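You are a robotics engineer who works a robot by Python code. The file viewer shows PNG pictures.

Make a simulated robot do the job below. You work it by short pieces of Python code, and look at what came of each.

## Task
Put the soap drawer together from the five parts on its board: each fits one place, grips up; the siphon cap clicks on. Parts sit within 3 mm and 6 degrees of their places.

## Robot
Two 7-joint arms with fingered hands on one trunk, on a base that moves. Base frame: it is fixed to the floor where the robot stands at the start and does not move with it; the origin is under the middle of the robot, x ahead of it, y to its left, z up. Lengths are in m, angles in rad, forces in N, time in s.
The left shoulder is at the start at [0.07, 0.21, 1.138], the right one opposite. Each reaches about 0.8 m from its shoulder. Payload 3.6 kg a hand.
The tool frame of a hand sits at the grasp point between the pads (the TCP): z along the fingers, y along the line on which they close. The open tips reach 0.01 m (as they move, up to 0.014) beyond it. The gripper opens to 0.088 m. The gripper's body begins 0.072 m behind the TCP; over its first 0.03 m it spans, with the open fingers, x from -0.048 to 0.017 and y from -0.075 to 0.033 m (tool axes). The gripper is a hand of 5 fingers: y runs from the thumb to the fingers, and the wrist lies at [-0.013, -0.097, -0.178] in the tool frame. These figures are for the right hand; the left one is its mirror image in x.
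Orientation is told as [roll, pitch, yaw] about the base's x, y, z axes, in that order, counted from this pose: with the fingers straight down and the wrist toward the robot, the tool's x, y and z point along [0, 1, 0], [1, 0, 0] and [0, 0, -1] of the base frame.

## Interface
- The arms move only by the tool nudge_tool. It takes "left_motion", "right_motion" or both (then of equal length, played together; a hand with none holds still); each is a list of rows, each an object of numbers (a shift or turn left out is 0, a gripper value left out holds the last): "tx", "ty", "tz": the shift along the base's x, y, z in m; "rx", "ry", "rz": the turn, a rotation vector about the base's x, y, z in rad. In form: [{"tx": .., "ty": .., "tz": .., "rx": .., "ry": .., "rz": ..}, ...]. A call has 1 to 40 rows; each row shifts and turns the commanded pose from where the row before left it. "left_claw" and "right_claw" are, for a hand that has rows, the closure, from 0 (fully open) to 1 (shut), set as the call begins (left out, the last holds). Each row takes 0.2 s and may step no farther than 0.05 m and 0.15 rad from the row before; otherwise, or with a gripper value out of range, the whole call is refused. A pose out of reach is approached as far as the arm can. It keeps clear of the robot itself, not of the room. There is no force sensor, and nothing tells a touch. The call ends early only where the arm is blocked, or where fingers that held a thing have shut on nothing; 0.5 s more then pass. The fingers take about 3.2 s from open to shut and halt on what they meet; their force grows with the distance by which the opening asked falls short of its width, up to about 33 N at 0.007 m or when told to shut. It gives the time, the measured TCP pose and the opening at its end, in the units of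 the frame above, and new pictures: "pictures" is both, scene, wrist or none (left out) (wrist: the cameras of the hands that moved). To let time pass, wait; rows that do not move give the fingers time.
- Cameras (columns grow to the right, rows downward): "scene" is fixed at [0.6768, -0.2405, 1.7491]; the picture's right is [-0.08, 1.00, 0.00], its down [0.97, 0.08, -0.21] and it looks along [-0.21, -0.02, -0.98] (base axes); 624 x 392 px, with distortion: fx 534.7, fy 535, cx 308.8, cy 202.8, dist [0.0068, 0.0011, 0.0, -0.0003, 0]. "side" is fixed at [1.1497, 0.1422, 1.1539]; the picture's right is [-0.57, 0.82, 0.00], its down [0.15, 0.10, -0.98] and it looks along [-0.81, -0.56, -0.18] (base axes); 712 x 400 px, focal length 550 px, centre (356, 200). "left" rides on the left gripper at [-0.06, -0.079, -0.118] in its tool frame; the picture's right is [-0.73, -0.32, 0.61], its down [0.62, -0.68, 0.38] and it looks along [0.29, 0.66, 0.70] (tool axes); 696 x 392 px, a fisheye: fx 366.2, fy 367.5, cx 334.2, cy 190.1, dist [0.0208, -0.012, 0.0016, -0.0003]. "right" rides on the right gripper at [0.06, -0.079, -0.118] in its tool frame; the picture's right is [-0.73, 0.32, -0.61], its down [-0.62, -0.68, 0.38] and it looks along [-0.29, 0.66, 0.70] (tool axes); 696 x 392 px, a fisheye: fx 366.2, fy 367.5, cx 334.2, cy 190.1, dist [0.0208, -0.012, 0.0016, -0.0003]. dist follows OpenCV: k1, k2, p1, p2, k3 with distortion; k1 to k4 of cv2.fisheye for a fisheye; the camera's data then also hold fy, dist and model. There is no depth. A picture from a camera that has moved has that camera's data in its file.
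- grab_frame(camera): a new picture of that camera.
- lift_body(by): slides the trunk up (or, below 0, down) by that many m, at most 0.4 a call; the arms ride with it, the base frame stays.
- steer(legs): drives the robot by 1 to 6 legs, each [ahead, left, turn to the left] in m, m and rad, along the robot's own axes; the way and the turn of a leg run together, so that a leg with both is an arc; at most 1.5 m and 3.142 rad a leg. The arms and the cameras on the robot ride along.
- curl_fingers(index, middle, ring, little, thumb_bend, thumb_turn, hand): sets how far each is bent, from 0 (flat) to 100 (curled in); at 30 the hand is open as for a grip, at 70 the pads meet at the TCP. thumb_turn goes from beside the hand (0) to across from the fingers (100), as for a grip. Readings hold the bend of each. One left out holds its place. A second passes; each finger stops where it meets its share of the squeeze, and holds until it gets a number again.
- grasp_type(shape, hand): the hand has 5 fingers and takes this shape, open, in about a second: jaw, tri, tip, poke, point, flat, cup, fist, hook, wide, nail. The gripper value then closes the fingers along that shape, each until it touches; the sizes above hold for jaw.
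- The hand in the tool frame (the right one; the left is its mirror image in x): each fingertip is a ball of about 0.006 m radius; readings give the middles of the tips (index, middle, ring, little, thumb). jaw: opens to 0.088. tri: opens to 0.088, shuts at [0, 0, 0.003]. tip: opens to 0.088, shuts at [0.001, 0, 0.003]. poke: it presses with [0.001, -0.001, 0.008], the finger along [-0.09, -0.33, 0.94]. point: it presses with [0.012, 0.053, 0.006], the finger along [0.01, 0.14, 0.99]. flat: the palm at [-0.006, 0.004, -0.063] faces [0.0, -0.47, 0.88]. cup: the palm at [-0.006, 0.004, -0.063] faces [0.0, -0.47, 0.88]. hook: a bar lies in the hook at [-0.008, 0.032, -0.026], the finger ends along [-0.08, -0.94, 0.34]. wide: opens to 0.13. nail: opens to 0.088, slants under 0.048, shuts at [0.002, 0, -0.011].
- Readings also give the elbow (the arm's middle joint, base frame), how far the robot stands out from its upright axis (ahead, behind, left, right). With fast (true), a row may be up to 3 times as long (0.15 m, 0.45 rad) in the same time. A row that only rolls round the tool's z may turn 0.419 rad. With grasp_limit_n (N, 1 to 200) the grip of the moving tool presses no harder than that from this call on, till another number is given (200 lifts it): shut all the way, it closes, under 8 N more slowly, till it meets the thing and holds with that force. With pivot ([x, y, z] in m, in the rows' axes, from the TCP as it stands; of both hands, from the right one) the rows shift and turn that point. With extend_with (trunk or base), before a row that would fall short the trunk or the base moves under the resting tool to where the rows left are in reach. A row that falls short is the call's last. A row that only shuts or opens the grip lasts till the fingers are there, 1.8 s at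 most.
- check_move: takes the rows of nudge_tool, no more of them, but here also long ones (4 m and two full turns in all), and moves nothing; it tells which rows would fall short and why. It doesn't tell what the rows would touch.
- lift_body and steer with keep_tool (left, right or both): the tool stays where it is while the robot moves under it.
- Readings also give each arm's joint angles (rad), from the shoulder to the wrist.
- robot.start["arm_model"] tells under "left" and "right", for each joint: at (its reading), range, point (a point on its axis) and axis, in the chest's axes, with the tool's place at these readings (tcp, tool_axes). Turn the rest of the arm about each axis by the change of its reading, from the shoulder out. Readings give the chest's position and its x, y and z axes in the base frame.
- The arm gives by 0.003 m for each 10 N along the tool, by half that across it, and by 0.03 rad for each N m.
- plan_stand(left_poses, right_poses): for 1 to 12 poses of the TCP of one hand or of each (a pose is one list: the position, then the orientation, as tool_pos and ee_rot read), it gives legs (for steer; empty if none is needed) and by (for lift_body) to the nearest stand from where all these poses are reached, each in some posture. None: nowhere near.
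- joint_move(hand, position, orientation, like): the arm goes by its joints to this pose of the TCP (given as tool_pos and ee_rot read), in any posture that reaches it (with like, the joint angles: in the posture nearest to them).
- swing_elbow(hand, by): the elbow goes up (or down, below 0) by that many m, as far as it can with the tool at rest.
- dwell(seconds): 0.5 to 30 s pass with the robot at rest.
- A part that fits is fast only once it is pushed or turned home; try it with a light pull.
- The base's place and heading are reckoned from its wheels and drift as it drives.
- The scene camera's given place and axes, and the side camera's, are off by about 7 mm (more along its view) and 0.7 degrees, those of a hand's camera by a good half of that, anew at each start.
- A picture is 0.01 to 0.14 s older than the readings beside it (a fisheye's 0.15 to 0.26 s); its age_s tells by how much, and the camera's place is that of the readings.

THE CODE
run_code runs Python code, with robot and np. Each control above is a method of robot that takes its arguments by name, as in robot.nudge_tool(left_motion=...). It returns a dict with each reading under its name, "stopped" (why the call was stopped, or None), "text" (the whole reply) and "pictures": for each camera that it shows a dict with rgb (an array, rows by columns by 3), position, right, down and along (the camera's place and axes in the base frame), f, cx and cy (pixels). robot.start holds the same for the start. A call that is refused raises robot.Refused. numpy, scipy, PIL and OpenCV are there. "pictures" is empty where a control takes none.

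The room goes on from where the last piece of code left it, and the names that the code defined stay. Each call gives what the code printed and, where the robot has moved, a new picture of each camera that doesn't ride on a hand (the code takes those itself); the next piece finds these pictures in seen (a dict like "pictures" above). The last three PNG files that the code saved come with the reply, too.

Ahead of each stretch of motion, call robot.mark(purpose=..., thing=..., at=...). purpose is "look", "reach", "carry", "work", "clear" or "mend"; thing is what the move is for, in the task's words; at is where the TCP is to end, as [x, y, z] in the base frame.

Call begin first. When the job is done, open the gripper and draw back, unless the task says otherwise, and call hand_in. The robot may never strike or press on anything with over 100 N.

Request:
begin()

```text
The code runs in /workdir/runs/start0.
t: 0.0
left_tool_pos: [0.5436, -0.0432, 1.0751]
left_ee_rot: [0.002, 0.002, 0.001]
left_opening: 0.0877
left_shape: jaw
left_bend: [30.0, 30.0, 30.0, 30.0, 30.0, 97.0]
left_fingertips: [[-0.0046, 0.0489, 0.0017], [0.0096, 0.0502, 0.0032], [0.023, 0.0504, 0.0005], [0.036, 0.0485, -0.016], [0.0002, -0.0496, 0.0017]]
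left_joint angles: [1.963, 0.222, -1.684, 1.592, 1.316, -1.412, 1.407]
left_elbow: [0.3534, 0.2501, 1.2528]
right_tool_pos: [0.4002, -0.4047, 1.1741]
right_ee_rot: [0.001, 0.002, 0.002]
right_opening: 0.0876
right_shape: jaw
right_bend: [30.0, 30.0, 30.0, 30.0, 30.0, 97.0]
right_fingertips: [[0.0048, 0.05, 0.0011], [-0.0092, 0.0506, 0.0036], [-0.0232, 0.0503, 0.0007], [-0.0359, 0.0478, -0.0158], [-0.0003, -0.0499, 0.0011]]
right_joint angles: [0.515, 2.03, -0.08, 1.984, 1.923, -1.201, 0.358]
right_elbow: [0.0261, -0.4872, 1.2702]
trunk travel left (down, up): [-0.674, 0.266]
robot x, y, heading: [-0.0007, 0.0022, -0.006]
stands out: [0.609, 0.267, 0.307, 0.562]
chest position: [0.003, -0.0025, 1.1379]
chest axes: [[1.0, 0.0, -0.0022], [0.0, 1.0, 0.0015], [0.0022, -0.0015, 1.0]]
at 0 s; pictures: scene, side
```

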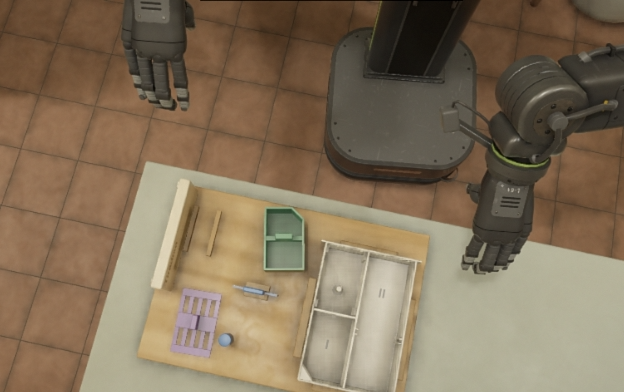

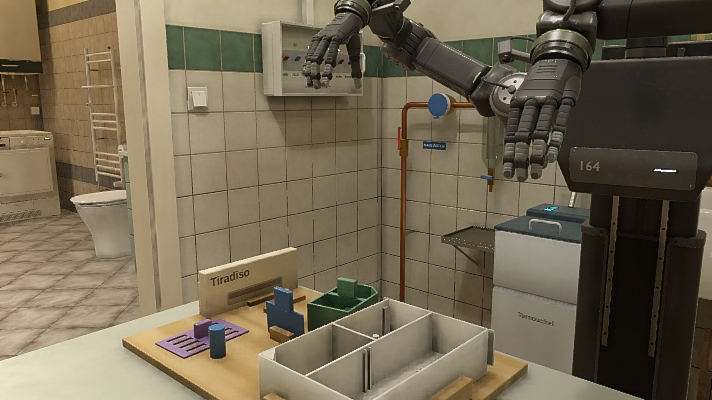

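```python
from PIL import Image
import cv2, json
def show(k,v,d=0):
    if isinstance(v,dict):
        print(' '*d+str(k)+':')
        for a,b in v.items(): show(a,b,d+2)
    elif isinstance(v,np.ndarray) and v.size>30: print(' '*d,k,v.shape)
    else: print(' '*d,k,v)
show('start',robot.start)
P={}
for c in ['scene','side','left','right']:
    r=robot.grab_frame(camera=c)
    P[c]=r['pictures'][c]
    show(c,P[c])
def crop(p,box,s,name):
    im=Image.fromarray(p['rgb'] if isinstance(p,dict) else p).crop(box)
    im=im.resize((int(im.width*s),int(im.height*s)),Image.BICUBIC); im.save(name)
crop(P['scene'],(130,160,450,392),4.5,'a.png')
crop(P['side'],(110,230,540,400),3.6,'b.png')
Image.fromarray(np.vstack([P['left']['rgb'],P['right']['rgb']])).save('c.png')
```

```text
start:
   stopped None
   text t: 0.0
left_tool_pos: [0.5436, -0.0432, 1.0751]
left_ee_rot: [0.002, 0.002, 0.001]
left_opening: 0.0877
left_shape: jaw
left_bend: [30.0, 30.0, 30.0, 30.0, 30.0, 97.0]
left_fingertips: [[-0.0046, 0.0489, 0.0017], [0.0096, 0.0502, 0.0032], [0.023, 0.0504, 0.0005], [0.036, 0.0485, -0.016], [0.0002, -0.0496, 0.0017]]
left_joint angles: [1.963, 0.222, -1.684, 1.592, 1.316, -1.412, 1.407]
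left_elbow: [0.3534, 0.2501, 1.2528]
right_tool_pos: [0.4002, -0.4047, 1.1741]
right_ee_rot: [0.001, 0.002, 0.002]
right_opening: 0.0876
right_shape: jaw
right_bend: [30.0, 30.0, 30.0, 30.0, 30.0, 97.0]
right_fingertips: [[0.0048, 0.05, 0.0011], [-0.0092, 0.0506, 0.0036], [-0.0232, 0.0503, 0.0007], [-0.0359, 0.0478, -0.0158], [-0.0003, -0.0499, 0.0011]]
right_joint angles: [0.515, 2.03, -0.08, 1.984, 1.923, -1.201, 0.358]
right_elbow: [0.0261, -0.4872, 1.2702]
trunk travel left (down, up): [-0.674, 0.266]
robot x, y, heading: [-0.0007, 0.0022, -0.006]
stands out: [0.609, 0.267, 0.307, 0.562]
chest position: [0.003, -0.0025, 1.1379]
chest axes: [[1.0, 0.0, -0.0022], [0.0, 1.0, 0.0015], [0.0022, -0.0015, 1.0]]
   t 0.0
   left_tool_pos [0.5436, -0.0432, 1.0751]
   left_ee_rot [0.002, 0.002, 0.001]
   left_opening 0.0877
   left_shape jaw
   left_bend [30.0, 30.0, 30.0, 30.0, 30.0, 97.0]
   left_fingertips [[-0.0046, 0.0489, 0.0017], [0.0096, 0.0502, 0.0032], [0.023, 0.0504, 0.0005], [0.036, 0.0485, -0.016], [0.0002, -0.0496, 0.0017]]
   left_joint angles [1.963, 0.222, -1.684, 1.592, 1.316, -1.412, 1.407]
   left_elbow [0.3534, 0.2501, 1.2528]
   right_tool_pos [0.4002, -0.4047, 1.1741]
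   right_ee_rot [0.001, 0.002, 0.002]
   right_opening 0.0876
   right_shape jaw
   right_bend [30.0, 30.0, 30.0, 30.0, 30.0, 97.0]
   right_fingertips [[0.0048, 0.05, 0.0011], [-0.0092, 0.0506, 0.0036], [-0.0232, 0.0503, 0.0007], [-0.0359, 0.0478, -0.0158], [-0.0003, -0.0499, 0.0011]]
   right_joint angles [0.515, 2.03, -0.08, 1.984, 1.923, -1.201, 0.358]
   right_elbow [0.0261, -0.4872, 1.2702]
   trunk travel left (down, up) [-0.674, 0.266]
   robot x, y, heading [-0.0007, 0.0022, -0.006]
   stands out [0.609, 0.267, 0.307, 0.562]
   chest position [0.003, -0.0025, 1.1379]
   chest axes [[1.0, 0.0, -0.0022], [0.0, 1.0, 0.0015], [0.0022, -0.0015, 1.0]]
  pictures:
    scene:
       position [ 0.6768 -0.2405  1.7491]
       right [-0.0777  0.997   0.    ]
       down [ 0.975   0.076  -0.2086]
       along [-0.208  -0.0162 -0.978 ]
       f 534.7
       cx 308.8
       cy 202.8
       fy 535.0
       dist [ 0.0068  0.0011  0.     -0.0003  0.    ]
       model radial
       age_s 0.075
       rgb (392, 624, 3)
    right:
       position [ 0.3212 -0.3447  1.29  ]
       right [ 0.3243 -0.727   0.6052]
       down [-0.6805 -0.6237 -0.3846]
       along [ 0.6571 -0.2872 -0.6971]
       f 366.2
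       cx 334.2
       cy 190.1
       fy 367.5
       dist [ 0.0208 -0.012   0.0016 -0.0003]
       model fisheye
       age_s 0.168
       rgb (392, 696, 3)
    left:
       position [ 0.4672 -0.102   1.1944]
       right [-0.3217 -0.7245 -0.6096]
       down [-0.6822  0.6239 -0.3814]
       along [ 0.6567  0.2931 -0.6949]
       f 366.2
       cx 334.2
       cy 190.1
       fy 367.5
       dist [ 0.0208 -0.012   0.0016 -0.0003]
       model fisheye
       age_s 0.182
       rgb (392, 696, 3)
    side:
       position [1.1497 0.1422 1.1539]
       right [-0.5696  0.8219  0.    ]
       down [ 0.147   0.1019 -0.9839]
       along [-0.8086 -0.5605 -0.1788]
       f 549.5
       cx 356.0
       cy 200.0
       age_s 0.074
       rgb (400, 712, 3)
  arm_model:
    left:
       at [1.96332, 0.22096, -1.68442, 1.59261, 1.31615, -1.41162, 1.40726]
       range [[-1.15192, 2.96706], [-0.40143, 2.56563], [-2.56563, 2.56563], [0.03491, 2.51327], [-2.86234, 2.86234], [-1.41372, 1.41372], [-3.00197, 3.00197]]
       point [[0.0675, 0.1441, 0.0001], [0.0675, 0.212, 0.0], [0.1504, 0.2323, 0.0345], [0.3509, 0.2512, 0.1144], [0.3982, 0.1662, 0.1227], [0.4428, -0.0267, 0.1173], [0.476, -0.0267, 0.0734]]
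       axis [[0.0, -1.0, 0.0015], [-0.3845, 0.0014, 0.9231], [-0.9007, -0.2197, -0.3749], [0.3591, 0.1092, -0.9269], [-0.2249, 0.974, 0.0276], [-0.7861, -0.1646, -0.5958], [-0.6041, 0.0007, 0.7969]]
       slides [False, False, False, False, False, False, False]
       tcp [0.5402, -0.0395, -0.0603]
       tool_axes [[-0.001, 1.0, -0.0017], [1.0, 0.001, 0.0029], [0.0029, -0.0017, -1.0]]
    right:
       at [0.5147, 2.02964, -0.07994, 1.98374, 1.92335, -1.20114, 0.35779]
       range [[-1.15192, 2.96706], [-0.40143, 2.56563], [-2.56563, 2.56563], [0.03491, 2.51327], [-2.86234, 2.86234], [-1.41372, 1.41372], [-3.00197, 3.00197]]
       point [[0.0675, -0.1406, 0.0005], [0.0675, -0.2085, 0.0006], [0.0474, -0.291, 0.0362], [0.0266, -0.4844, 0.1317], [0.1165, -0.4782, 0.1693], [0.2975, -0.4132, 0.2167], [0.3307, -0.4133, 0.1728]]
       axis [[0.0, -1.0, 0.0015], [-0.8694, -0.0008, -0.4942], [-0.2189, -0.896, 0.3864], [-0.3723, 0.4427, 0.8157], [0.914, 0.3278, 0.2392], [0.2801, -0.9361, 0.2126], [0.604, -0.0003, -0.797]]
       slides [False, False, False, False, False, False, False]
       tcp [0.3948, -0.4007, 0.0391]
       tool_axes [[-0.0011, 1.0, -0.0011], [1.0, 0.0011, 0.0028], [0.0028, -0.0011, -1.0]]
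scene:
   position [ 0.6768 -0.2405  1.7491]
   right [-0.0777  0.997   0.    ]
   down [ 0.975   0.076  -0.2086]
   along [-0.208  -0.0162 -0.978 ]
   f 534.7
   cx 308.8
   cy 202.8
   fy 535.0
   dist [ 0.0068  0.0011  0.     -0.0003  0.    ]
   model radial
   age_s 0.075
   rgb (392, 624, 3)
side:
   position [1.1497 0.1422 1.1539]
   right [-0.5696  0.8219  0.    ]
   down [ 0.147   0.1019 -0.9839]
   along [-0.8086 -0.5605 -0.1788]
   f 549.5
   cx 356.0
   cy 200.0
   age_s 0.074
   rgb (400, 712, 3)
left:
   position [ 0.4672 -0.102   1.1944]
   right [-0.3217 -0.7245 -0.6096]
   down [-0.6822  0.6239 -0.3814]
   along [ 0.6567  0.2931 -0.6949]
   f 366.2
   cx 334.2
   cy 190.1
   fy 367.5
   dist [ 0.0208 -0.012   0.0016 -0.0003]
   model fisheye
   age_s 0.182
   rgb (392, 696, 3)
right:
   position [ 0.3212 -0.3447  1.29  ]
   right [ 0.3243 -0.727   0.6052]
   down [-0.6805 -0.6237 -0.3846]
   along [ 0.6571 -0.2872 -0.6971]
   f 366.2
   cx 334.2
   cy 190.1
   fy 367.5
   dist [ 0.0208 -0.012   0.0016 -0.0003]
   model fisheye
   age_s 0.168
   rgb (392, 696, 3)
at 0 s; pictures: a.png, b.png, c.png
```

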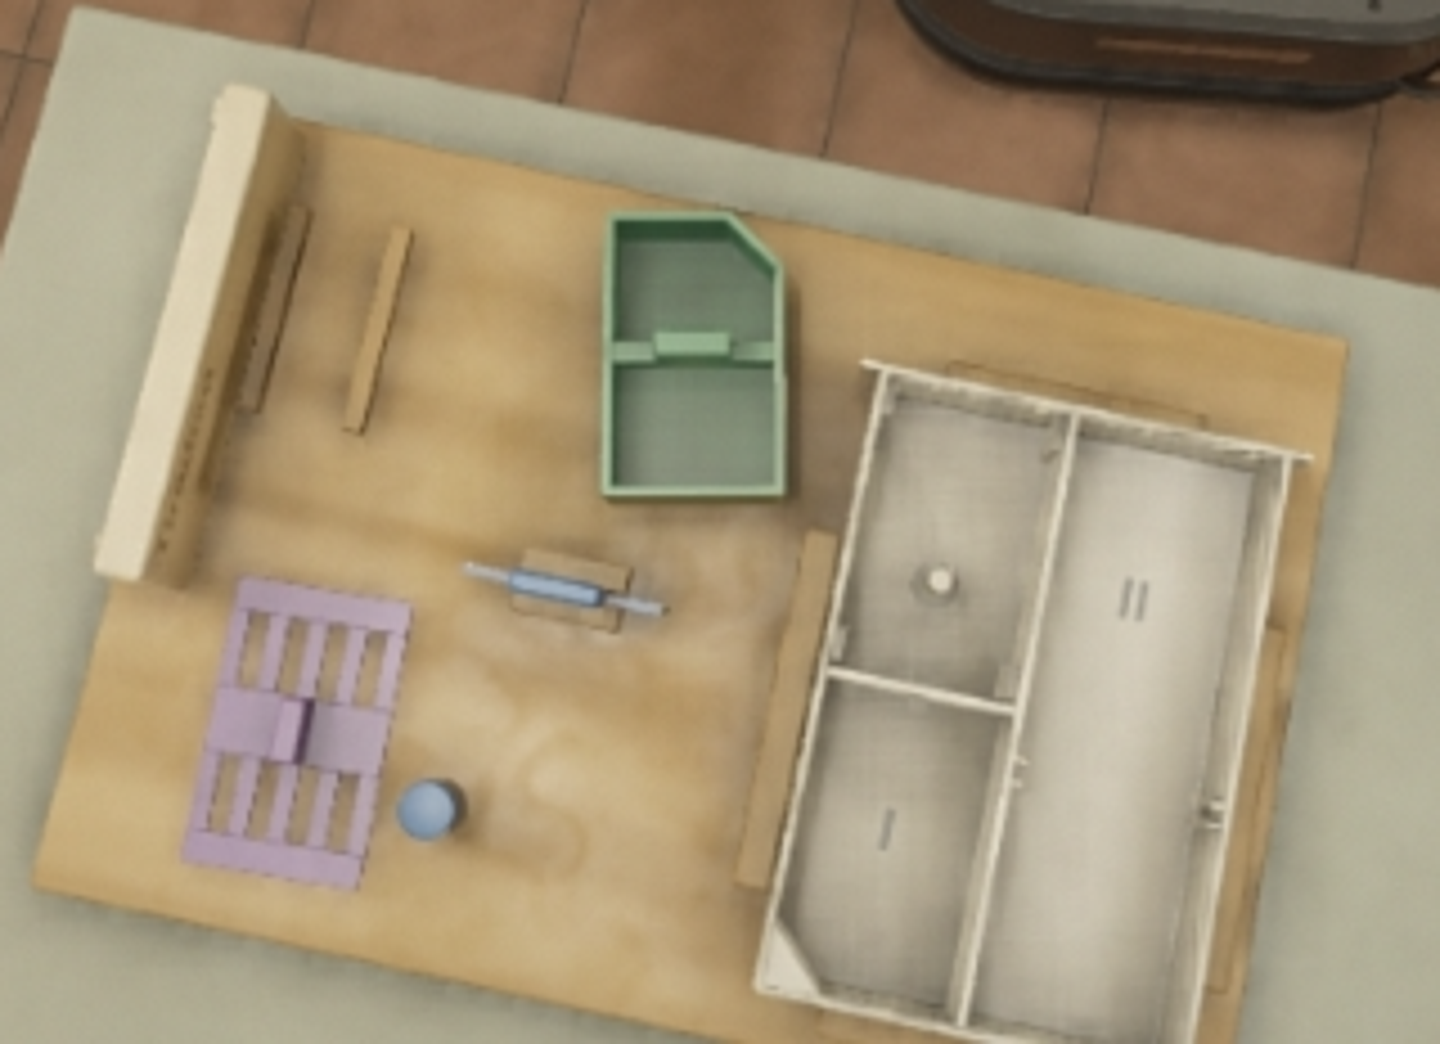

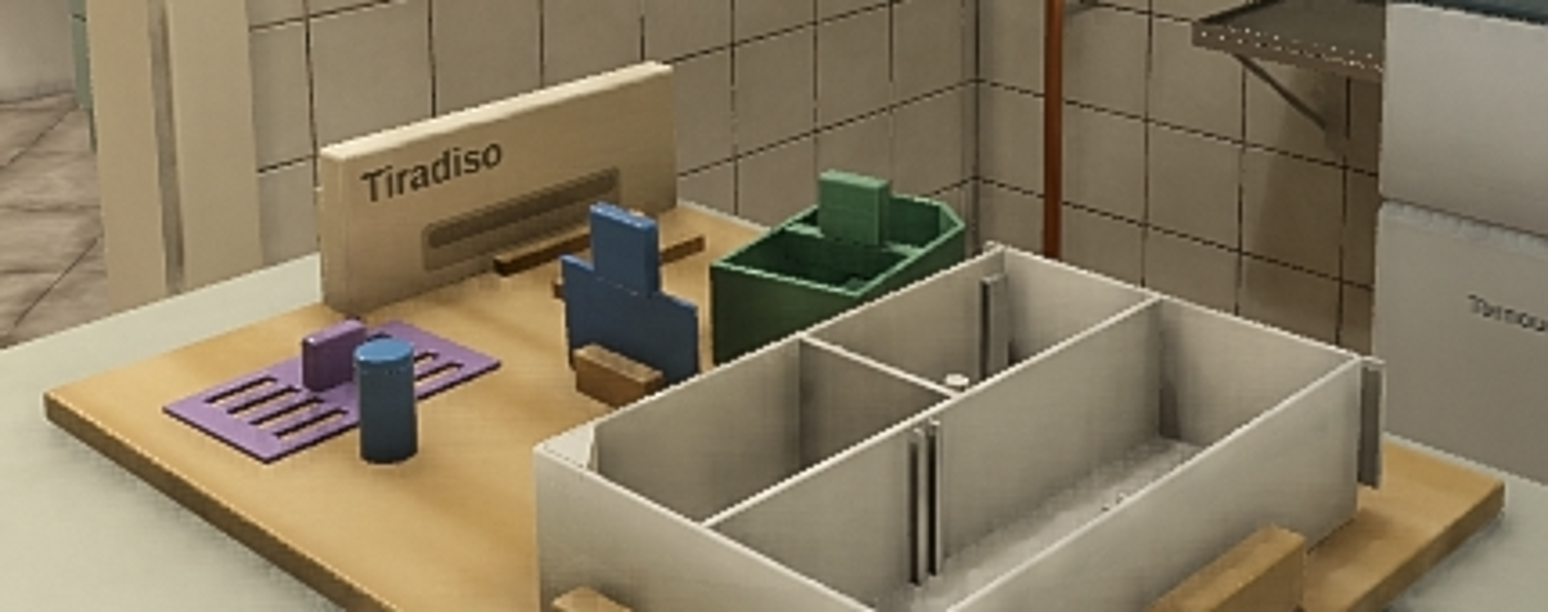

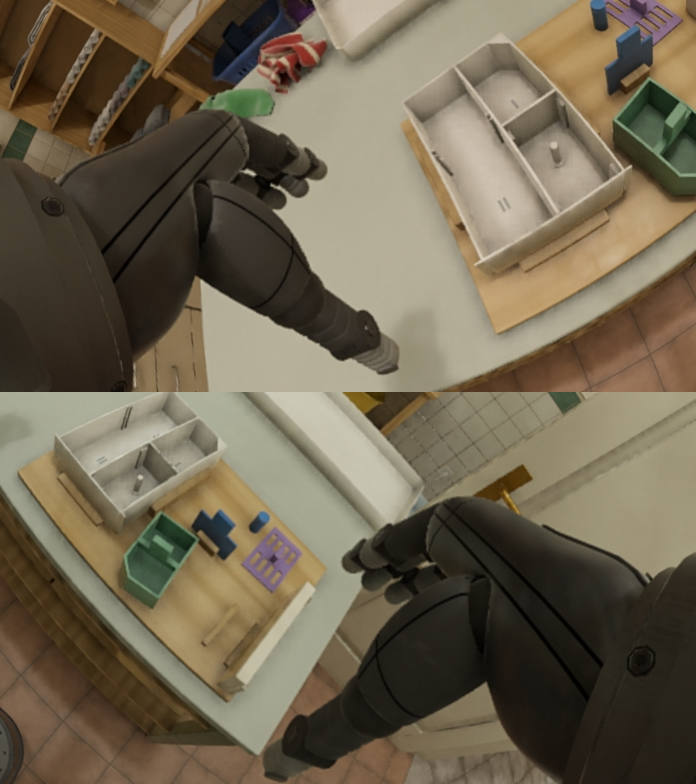

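```python
def grab(c,n=6):
    acc=None
    for i in range(n):
        r=robot.grab_frame(camera=c); p=r['pictures'][c]
        acc=p['rgb'].astype(float) if acc is None else acc+p['rgb']
    p=dict(p); p['rgb']=np.clip(acc/n+.5,0,255).astype(np.uint8); p['t']=r.get('t')
    return p
for c in ['scene','side','left','right']:
    q=grab(c,8); print(c,np.abs(q['rgb'].astype(int)-P[c]['rgb']).mean(), q['t']); P[c]=q
def zoom(p,box,s,name,grid=10,gamma=1.0,pts=None,lines=None):
    from PIL import ImageDraw
    a=p['rgb'] if isinstance(p,dict) else p
    if gamma!=1: a=(255*(a/255.)**gamma).astype(np.uint8)
    im=Image.fromarray(a).crop(box)
    im=im.resize((int(im.width*s),int(im.height*s)),Image.BICUBIC)
    d=ImageDraw.Draw(im)
    T=lambda u,v:((u-box[0]+.5)*s,(v-box[1]+.5)*s)
    if grid:
        for u in range((box[0]//grid+1)*grid,box[2],grid):
            x,_=T(u,0); d.line([x,0,x,8],fill=(255,255,0)); d.text((x+2,8),str(u),fill=(255,255,0))
        for v in range((box[1]//grid+1)*grid,box[3],grid):
            _,y=T(0,v); d.line([0,y,8,y],fill=(255,255,0)); d.text((10,y-5),str(v),fill=(255,255,0))
    if lines is not None:
        for l in lines:
            d.line([T(*q) for q in l],fill=(255,0,0),width=1)
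    if pts is not None:
        for q in pts:
            x,y=T(*q); d.ellipse([x-2,y-2,x+2,y+2],outline=(255,0,255))
    im.save(name)
zoom(P['scene'],(290,232,430,392),8,'a.png')
zoom(P['side'],(250,285,510,400),6,'b.png')
zoom(P['left'],(390,20,650,290),5,'c.png')
```

```text
scene 0.6348770277341705 None
side 0.6267404026217228 None
left 7.5262310383923685 None
right 3.7584533094847132 None
at 0 s; pictures: a.png, b.png, c.png
```

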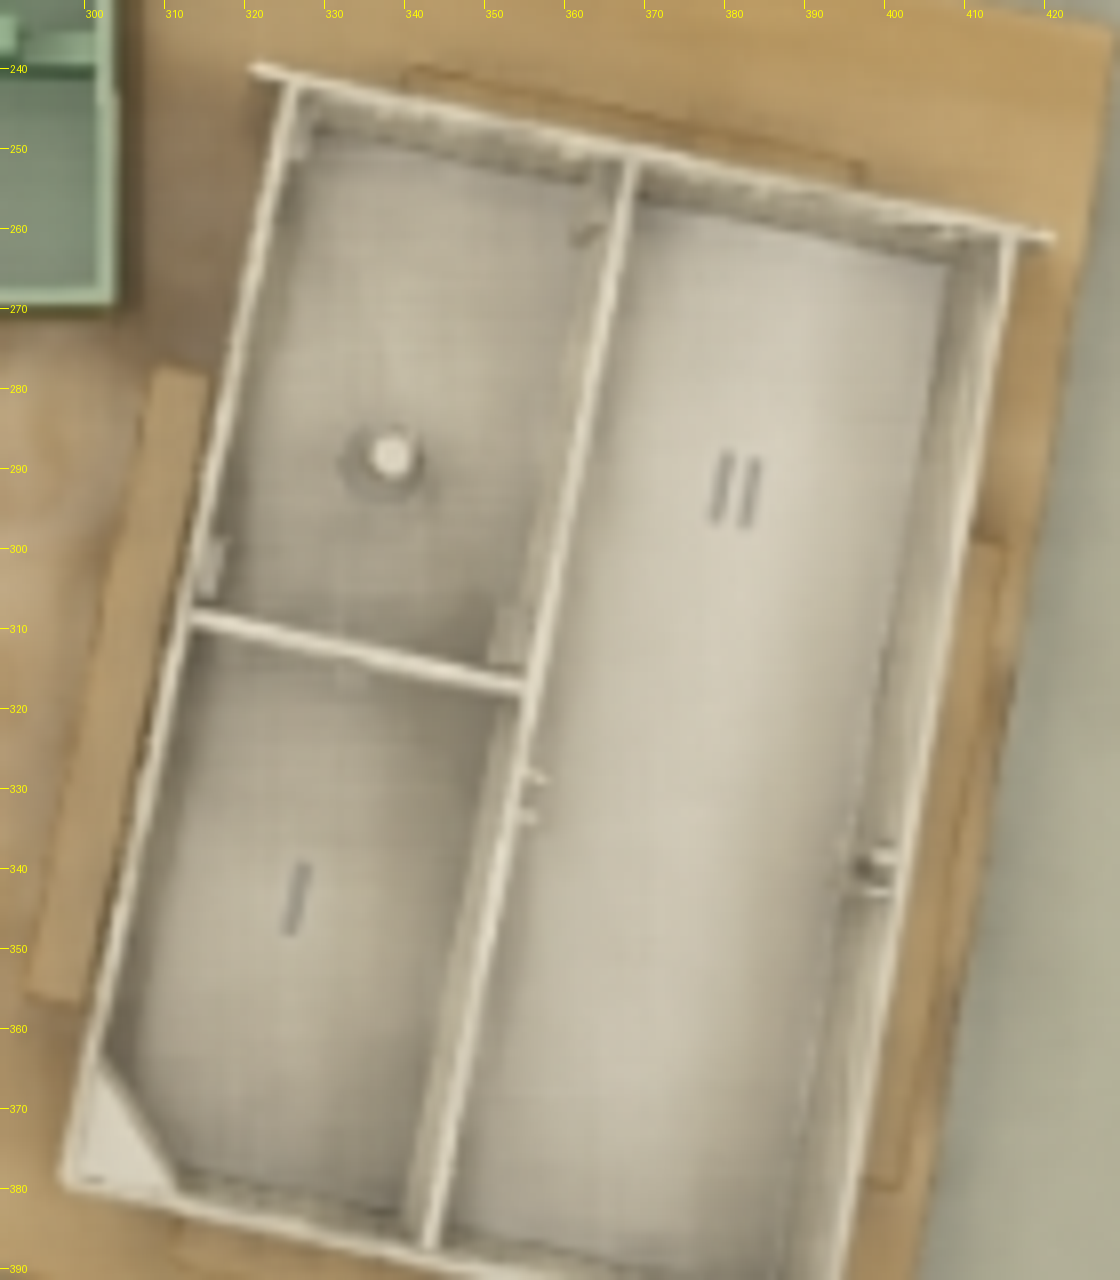

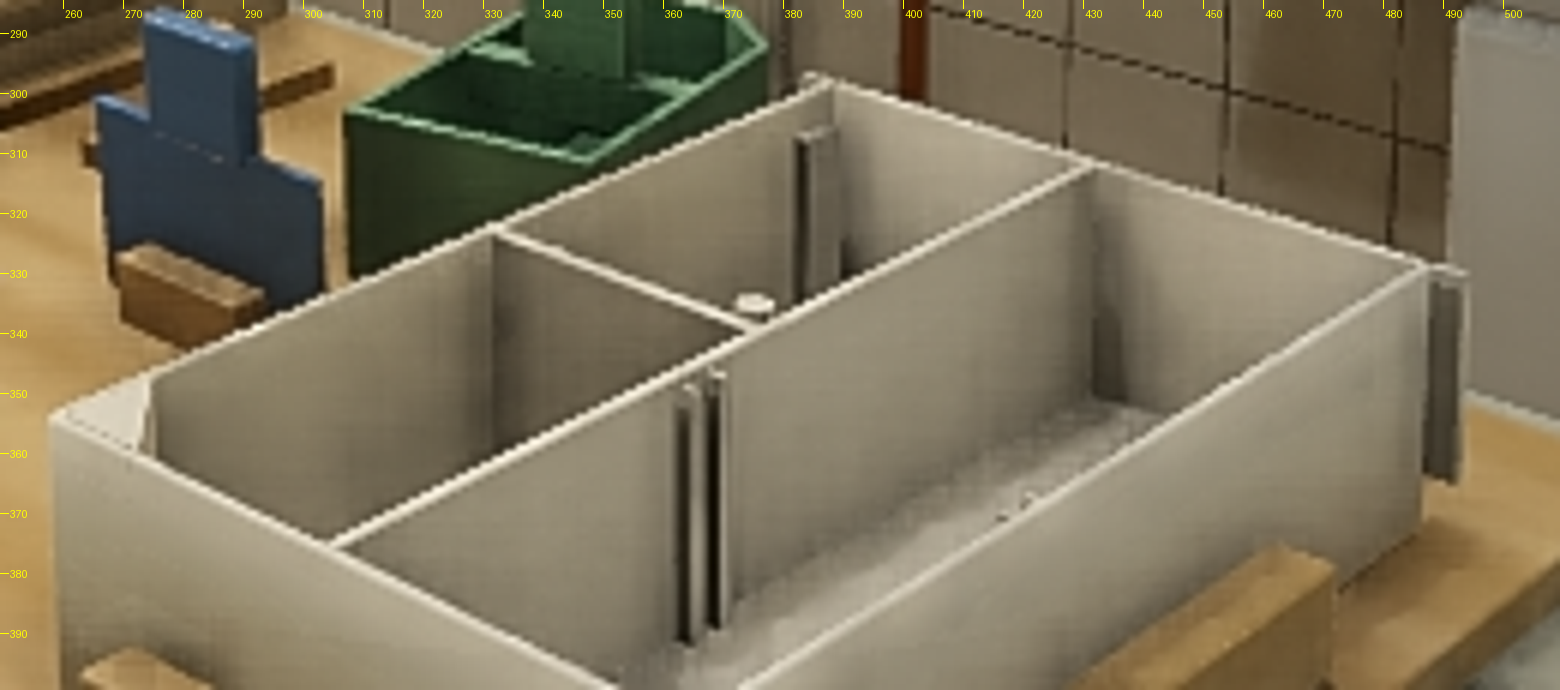

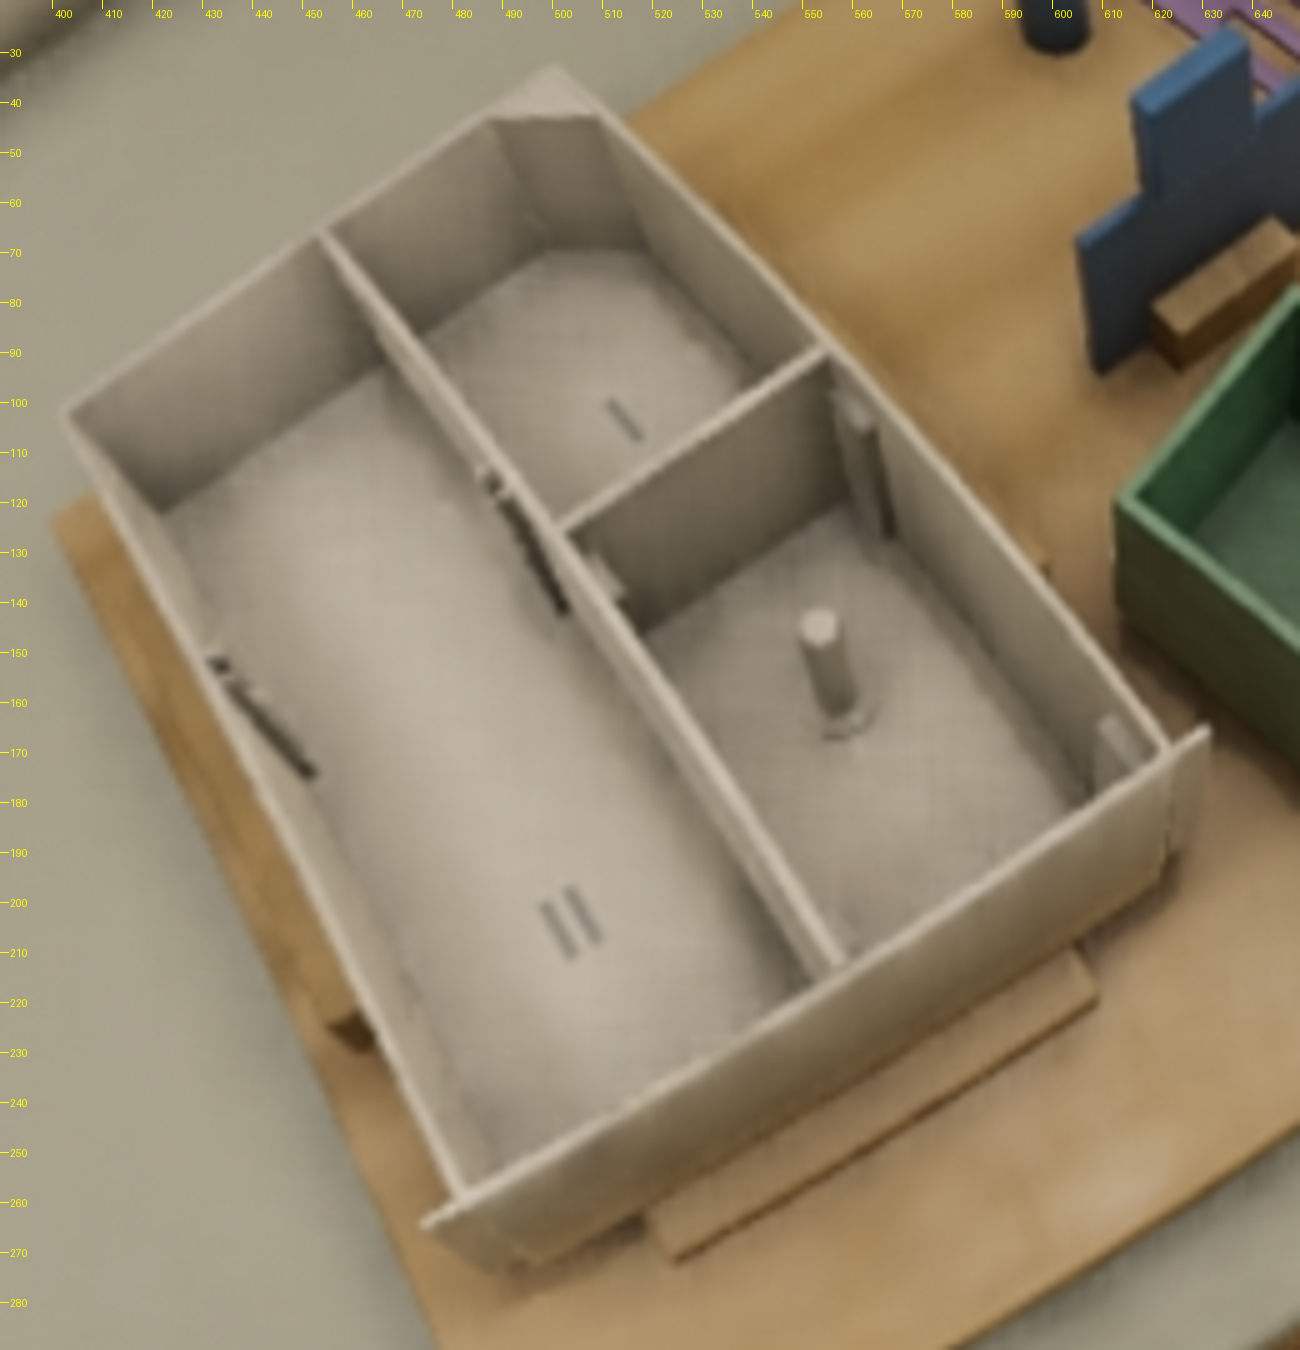

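```python
zoom(P['scene'],(135,170,315,370),7,'a.png')
zoom(P['side'],(115,235,390,400),5.5,'b.png')
zoom(P['right'],(10,0,340,320),4.4,'c.png')
```

```text
at 0 s; pictures: a.png, b.png, c.png
```

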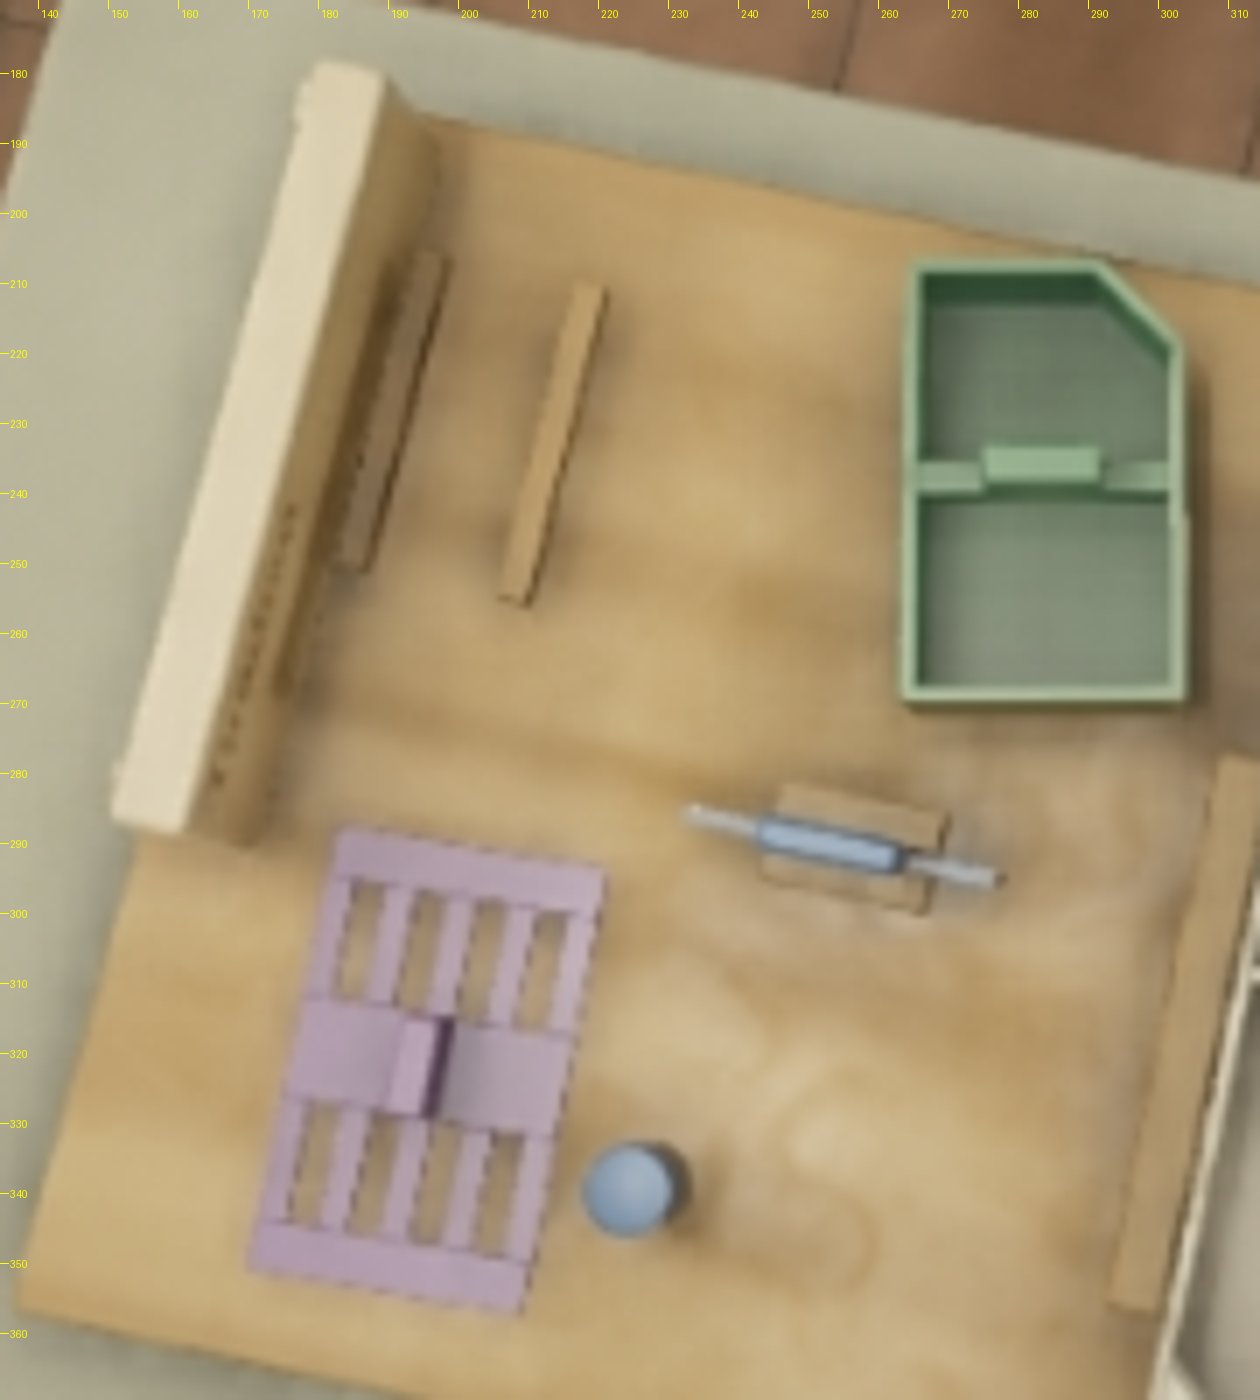

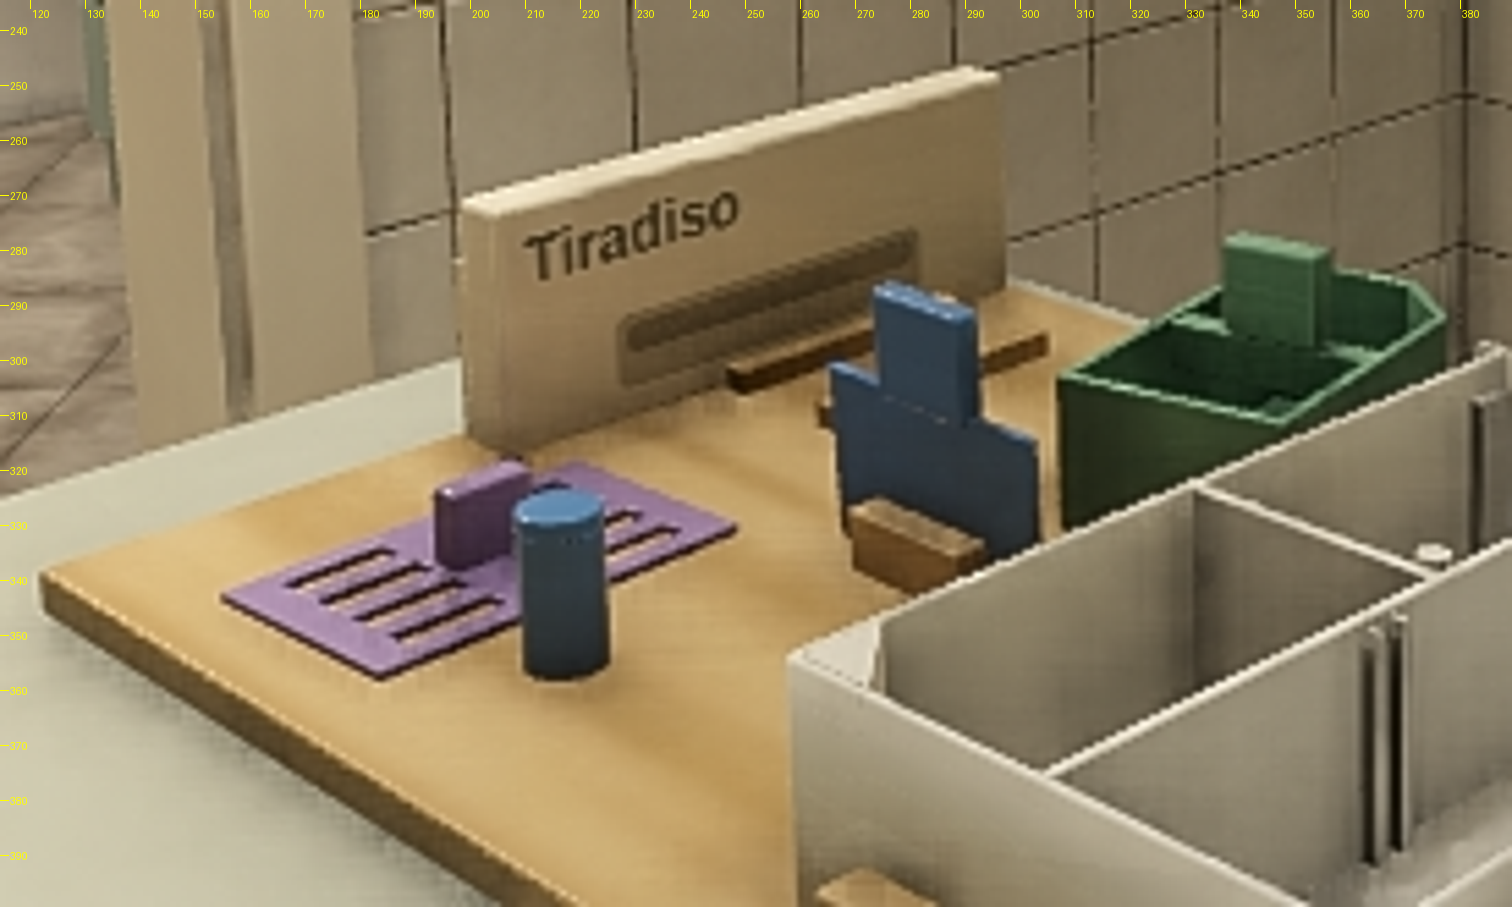

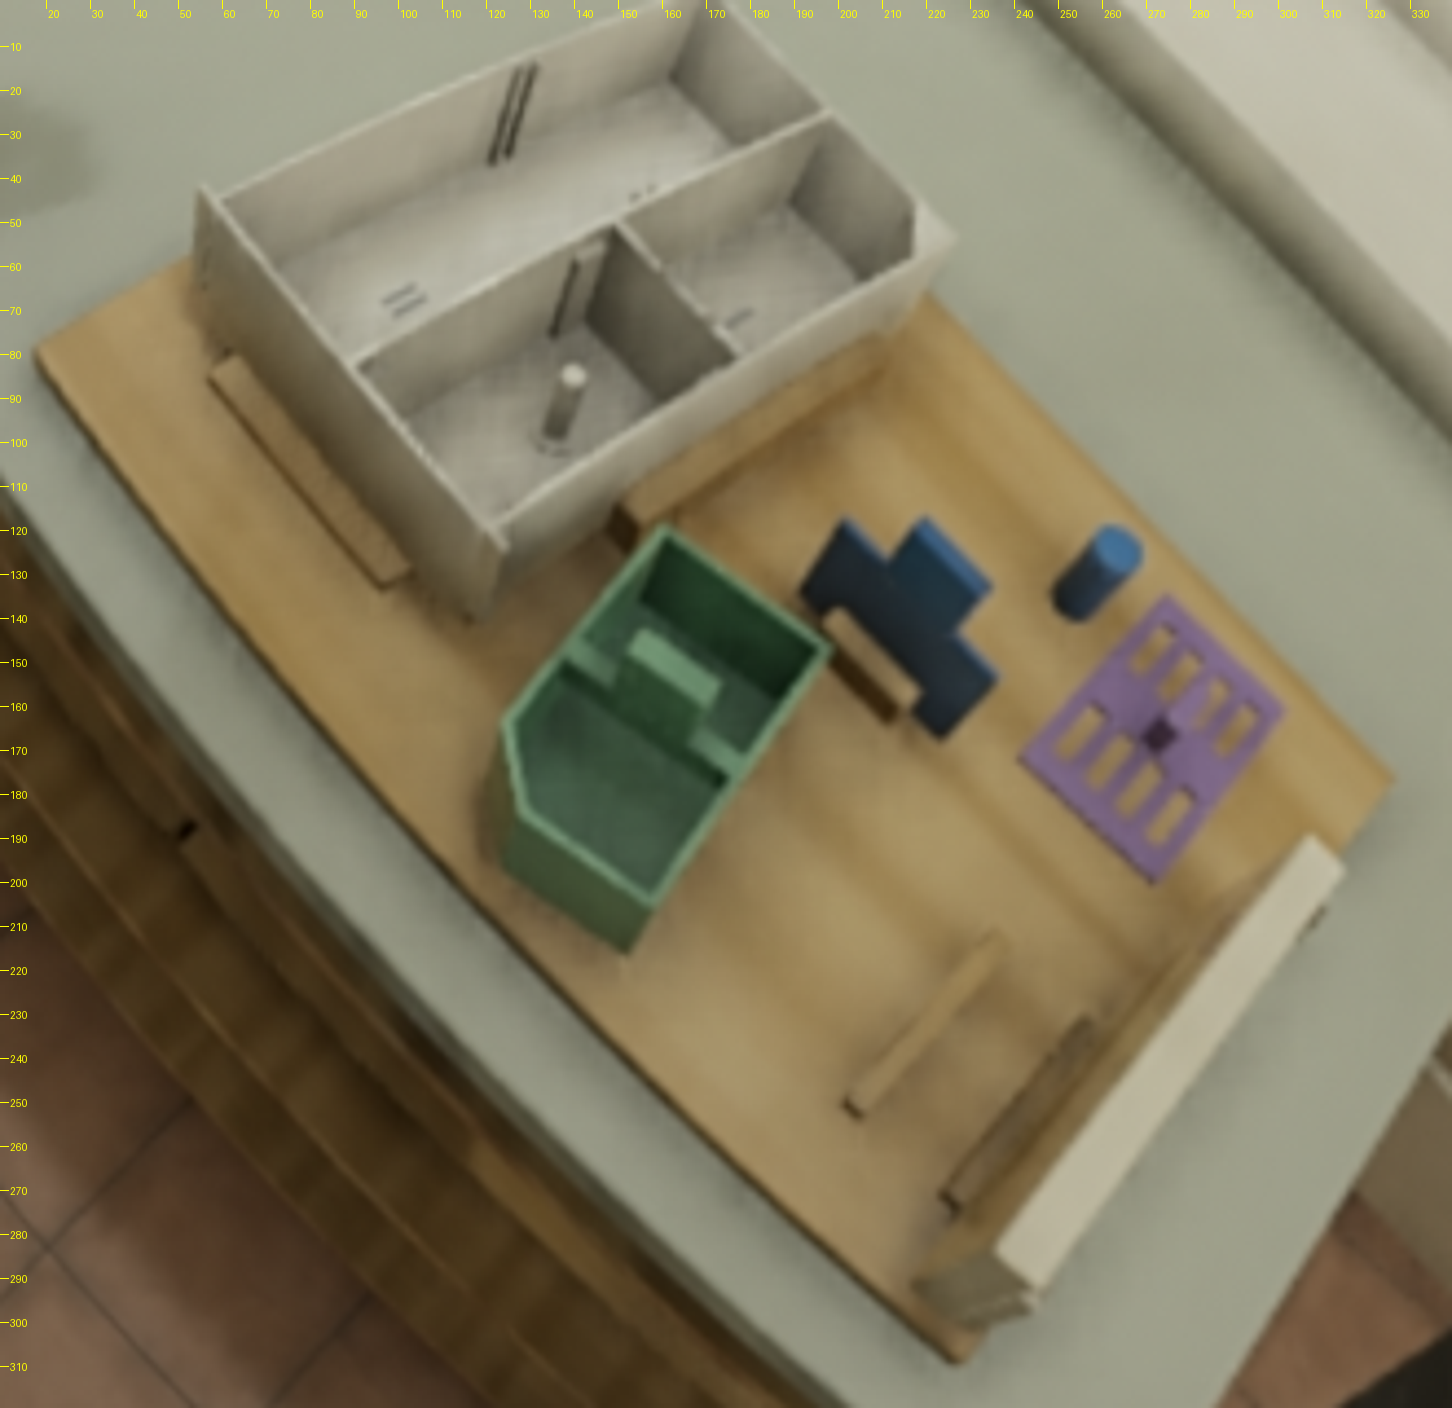

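```python
from scipy.spatial.transform import Rotation as Rot
from scipy.optimize import least_squares
np.set_printoptions(precision=4,suppress=True,linewidth=160)
def camR(p):
    M=np.array([p['right'],p['down'],p['along']],float).T
    U,_,Vt=np.linalg.svd(M); return U@Vt
def proj_c(p,Xc):
    Xc=np.atleast_2d(Xc); fx=p['f']; fy=p.get('fy',fx); m=p.get('model')
    if m=='fisheye':
        r=np.hypot(Xc[:,0],Xc[:,1])+1e-12; th=np.arctan2(r,Xc[:,2]); k=p['dist']
        td=th*(1+k[0]*th**2+k[1]*th**4+k[2]*th**6+k[3]*th**8)
        x=Xc[:,0]/r*td; y=Xc[:,1]/r*td
    else:
        x=Xc[:,0]/Xc[:,2]; y=Xc[:,1]/Xc[:,2]
        if m:
            k1,k2,p1,p2,k3=p['dist']; r2=x*x+y*y; g=1+k1*r2+k2*r2*r2+k3*r2**3
            x,y=x*g+2*p1*x*y+p2*(r2+2*x*x), y*g+p1*(r2+2*y*y)+2*p2*x*y
    return np.c_[fx*x+p['cx'],fy*y+p['cy']]
def pose(p,d=None):
    R=camR(p); t=np.array(p['position'],float)
    if d is not None:
        t=t+R@d[:3]; R=R@Rot.from_rotvec(d[3:6]).as_matrix()
    return R,t
def proj(p,X,d=None):
    R,t=pose(p,d); return proj_c(p,(np.atleast_2d(X)-t)@R)
def ray(p,uv,d=None):
    R,t=pose(p,d)
    x0=[(uv[0]-p['cx'])/p['f'],(uv[1]-p['cy'])/p['f']]
    s=least_squares(lambda x:(proj_c(p,[x[0],x[1],1.])[0]-uv),x0).x
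    v=R@np.array([s[0],s[1],1]); return t,v/np.linalg.norm(v)
def onz(p,uv,z,d=None):
    t,v=ray(p,np.array(uv,float),d); return t+v*(z-t[2])/v[2]
def px(box,s,D): return {k:np.array([box[0]+v[0]/s-.5,box[1]+v[1]/s-.5]) for k,v in D.items()}
O={}
O['scene']={**px((290,232),8,dict(flR=(250,67),flL=(1055,238),fR=(292,78),fM=(634,152),fL=(1010,230),cR=(186,615),cM=(532,688),bRo=(58,1188),bM=(428,1254),post=(391,456),bdNL=(1114,35),I=(297,898),II=(735,490))),
 **px((135,170),7,dict(cA=(910,257),cB=(1103,257),cC=(1186,340),cD=(1188,702),cE=(899,702),g1=(338,824),g2=(608,868),g3=(523,1316),g4=(246,1270),cap=(628,1191),p1=(316,58),p2=(387,70),p3=(183,836),p4=(112,820),bdFR=(15,1305),dR=(684,811),dL=(1000,880),dG=(828,845),cG=(1042,464),gG=(414,1066)))}
O['side']={**px((250,285),6,dict(flR=(808,74),fR=(832,82),fM=(1097,163),fL=(1428,265),flL=(1468,273),cR=(494,229),cM=(760,329),bRo=(50,414),bM=(328,548),post=(753,302))),
 **px((115,235),5.5,dict(cE=(1057,374),cD=(1288,425),cC=(1446,318),cB=(1419,281),g1=(578,460),g2=(738,525),g3=(382,675),g4=(220,596),cap=(559,506),p1=(970,65),p2=(1001,74),p3=(492,215),p4=(461,203),bdFR=(38,574),dR=(833,362),dL=(1037,438),dG=(925,297),cG=(1277,243),gG=(482,478))),
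 **px((110,230),3.6,dict(bdNL=(1504,483)))}
O['left']=px((390,20),5,dict(flR=(1210,730),fR=(1170,752),fM=(843,968),fL=(463,1203),flL=(422,1226),cR=(832,347),cM=(556,530),bRo=(555,63),bM=(320,230),post=(819,626),I=(625,420),II=(571,923),cD=(1113,497),dL=(1078,241),dG=(1188,70)))
O['left']['bdNL']=np.array([497.5,331.])
O['right']=px((10,0),4.4,dict(flR=(508,550),fR=(490,527),fM=(350,369),fL=(215,201),flL=(202,186),cR=(745,361),cM=(616,220),bRo=(958,237),bM=(831,111),post=(574,375),I=(740,319),II=(404,301),
 cA=(654,908),cB=(519,812),cC=(501,720),cD=(665,523),cE=(833,649),g1=(1153,882),g2=(1018,757),g3=(1166,593),g4=(1286,711),cap=(1119,549),p1=(1038,1293),p2=(995,1249),p3=(1311,833),p4=(1346,872),bdFR=(1396,778),dR=(998,678),dL=(845,518),dG=(955,552),cG=(675,665),bdNL=(34,350)))
cams=list(O); names=sorted({k for c in cams for k in O[c]})
def tri(rays):
    A=np.zeros((3,3));b=np.zeros(3)
    for t,v in rays:
        M=np.eye(3)-np.outer(v,v);A+=M;b+=M@t
    return np.linalg.solve(A,b)
X0=np.array([tri([ray(P[c],O[c][n]) for c in cams if n in O[c]]) for n in names])
SIG={'scene':[.004,.004,.007,.007,.007,.007],'side':[.004,.004,.007,.007,.007,.007],'left':[.0025,.0025,.004,.004,.004,.004],'right':[.0025,.0025,.004,.004,.004,.004]}
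def res(x):
    D=x[:24].reshape(4,6);X=x[24:].reshape(-1,3);r=[]
    for i,c in enumerate(cams):
        ks=list(O[c]); r.append(((proj(P[c],X[[names.index(k) for k in ks]],D[i])-np.array([O[c][k] for k in ks]))/.5).ravel()); r.append(D[i]/SIG[c])
    return np.concatenate(r)
s=least_squares(res,np.r_[np.zeros(24),X0.ravel()],loss='soft_l1',f_scale=2,x_scale=.001)
D={c:s.x[6*i:6*i+6] for i,c in enumerate(cams)}; X=dict(zip(names,s.x[24:].reshape(-1,3)))
print(D, np.sqrt(np.mean(s.fun**2)))
for n in names: print(n,X[n],[round(float(np.linalg.norm(proj(P[c],X[n],D[c])[0]-O[c][n])),1) for c in cams if n in O[c]])
```

```text
{'scene': array([ 0.0006,  0.0003,  0.0029, -0.0018,  0.0051, -0.0003]), 'side': array([-0.0008,  0.001 , -0.003 , -0.0082,  0.0024,  0.0085]), 'left': array([ 0.0005,  0.0012, -0.0048, -0.0062, -0.0027, -0.006 ]), 'right': array([ 0.0007, -0.001 ,  0.002 , -0.0078,  0.0019,  0.004 ])} 0.5841695095757059
I [ 0.7183 -0.2027  0.8389] [0.0, 0.2, 0.3]
II [ 0.6288 -0.1164  0.8379] [0.3, 0.1, 0.1]
bM [ 0.7802 -0.1754  0.8891] [0.5, 0.3, 0.1, 0.4]
bRo [ 0.7721 -0.2458  0.8894] [0.8, 0.4, 0.3, 0.3]
bdFR [ 0.7621 -0.512   0.8336] [0.4, 0.2, 0.3]
bdNL [ 0.5248 -0.0391  0.8306] [0.2, 0.8, 1.1, 0.7]
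cA [ 0.5046 -0.3225  0.8782] [0.1, 0.1]
cB [ 0.5014 -0.2772  0.8771] [0.4, 0.2, 0.2]
cC [ 0.5195 -0.2563  0.8764] [0.4, 0.6, 0.2]
cD [ 0.6035 -0.2493  0.8775] [0.6, 0.7, 0.5, 0.3]
cE [ 0.6086 -0.3148  0.8773] [0.4, 0.1, 0.3]
cG [ 0.5544 -0.286   0.901 ] [0.2, 0.2, 0.2]
cM [ 0.6731 -0.162   0.8884] [0.4, 0.2, 0.2, 0.5]
cR [ 0.6636 -0.2304  0.8881] [0.3, 0.1, 0.1, 0.1]
cap [ 0.7228 -0.3661  0.8721] [0.1, 0.1, 0.2]
dG [ 0.6439 -0.3249  0.9059] [0.3, 0.3, 0.6, 0.4]
dL [ 0.6476 -0.289   0.8803] [0.6, 0.4, 0.3, 0.5]
dR [ 0.6381 -0.3611  0.8802] [0.4, 0.5, 0.6]
fL [ 0.5759 -0.0704  0.8873] [0.4, 0.5, 0.6, 0.1]
fM [ 0.5663 -0.1473  0.8873] [0.3, 0.5, 0.6, 1.1]
fR [ 0.5566 -0.2167  0.8878] [0.3, 0.2, 0.0, 0.2]
flL [ 0.5767 -0.0622  0.8878] [0.1, 0.5, 0.6, 0.5]
flR [ 0.5547 -0.2251  0.8874] [0.3, 0.5, 0.2, 0.4]
g1 [ 0.6455 -0.4489  0.8367] [0.7, 0.2, 0.7]
g2 [ 0.6509 -0.3843  0.8363] [0.2, 0.2, 0.2]
g3 [ 0.7544 -0.3922  0.837 ] [0.3, 0.3, 0.1]
g4 [ 0.7491 -0.4581  0.8366] [0.3, 0.1, 0.2]
gG [ 0.6997 -0.4208  0.8577] [0.2, 0.1]
p1 [ 0.4722 -0.4619  0.9019] [0.6, 0.3, 0.2]
p2 [ 0.475  -0.4457  0.9025] [0.4, 0.3, 0.1]
p3 [ 0.6526 -0.469   0.9027] [0.2, 0.0, 0.2]
p4 [ 0.6498 -0.4855  0.9022] [0.5, 0.3, 0.5]
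post [ 0.6291 -0.1909  0.8695] [0.1, 0.4, 0.2, 0.3]
at 0 s; pictures: none, as the robot has not moved
```

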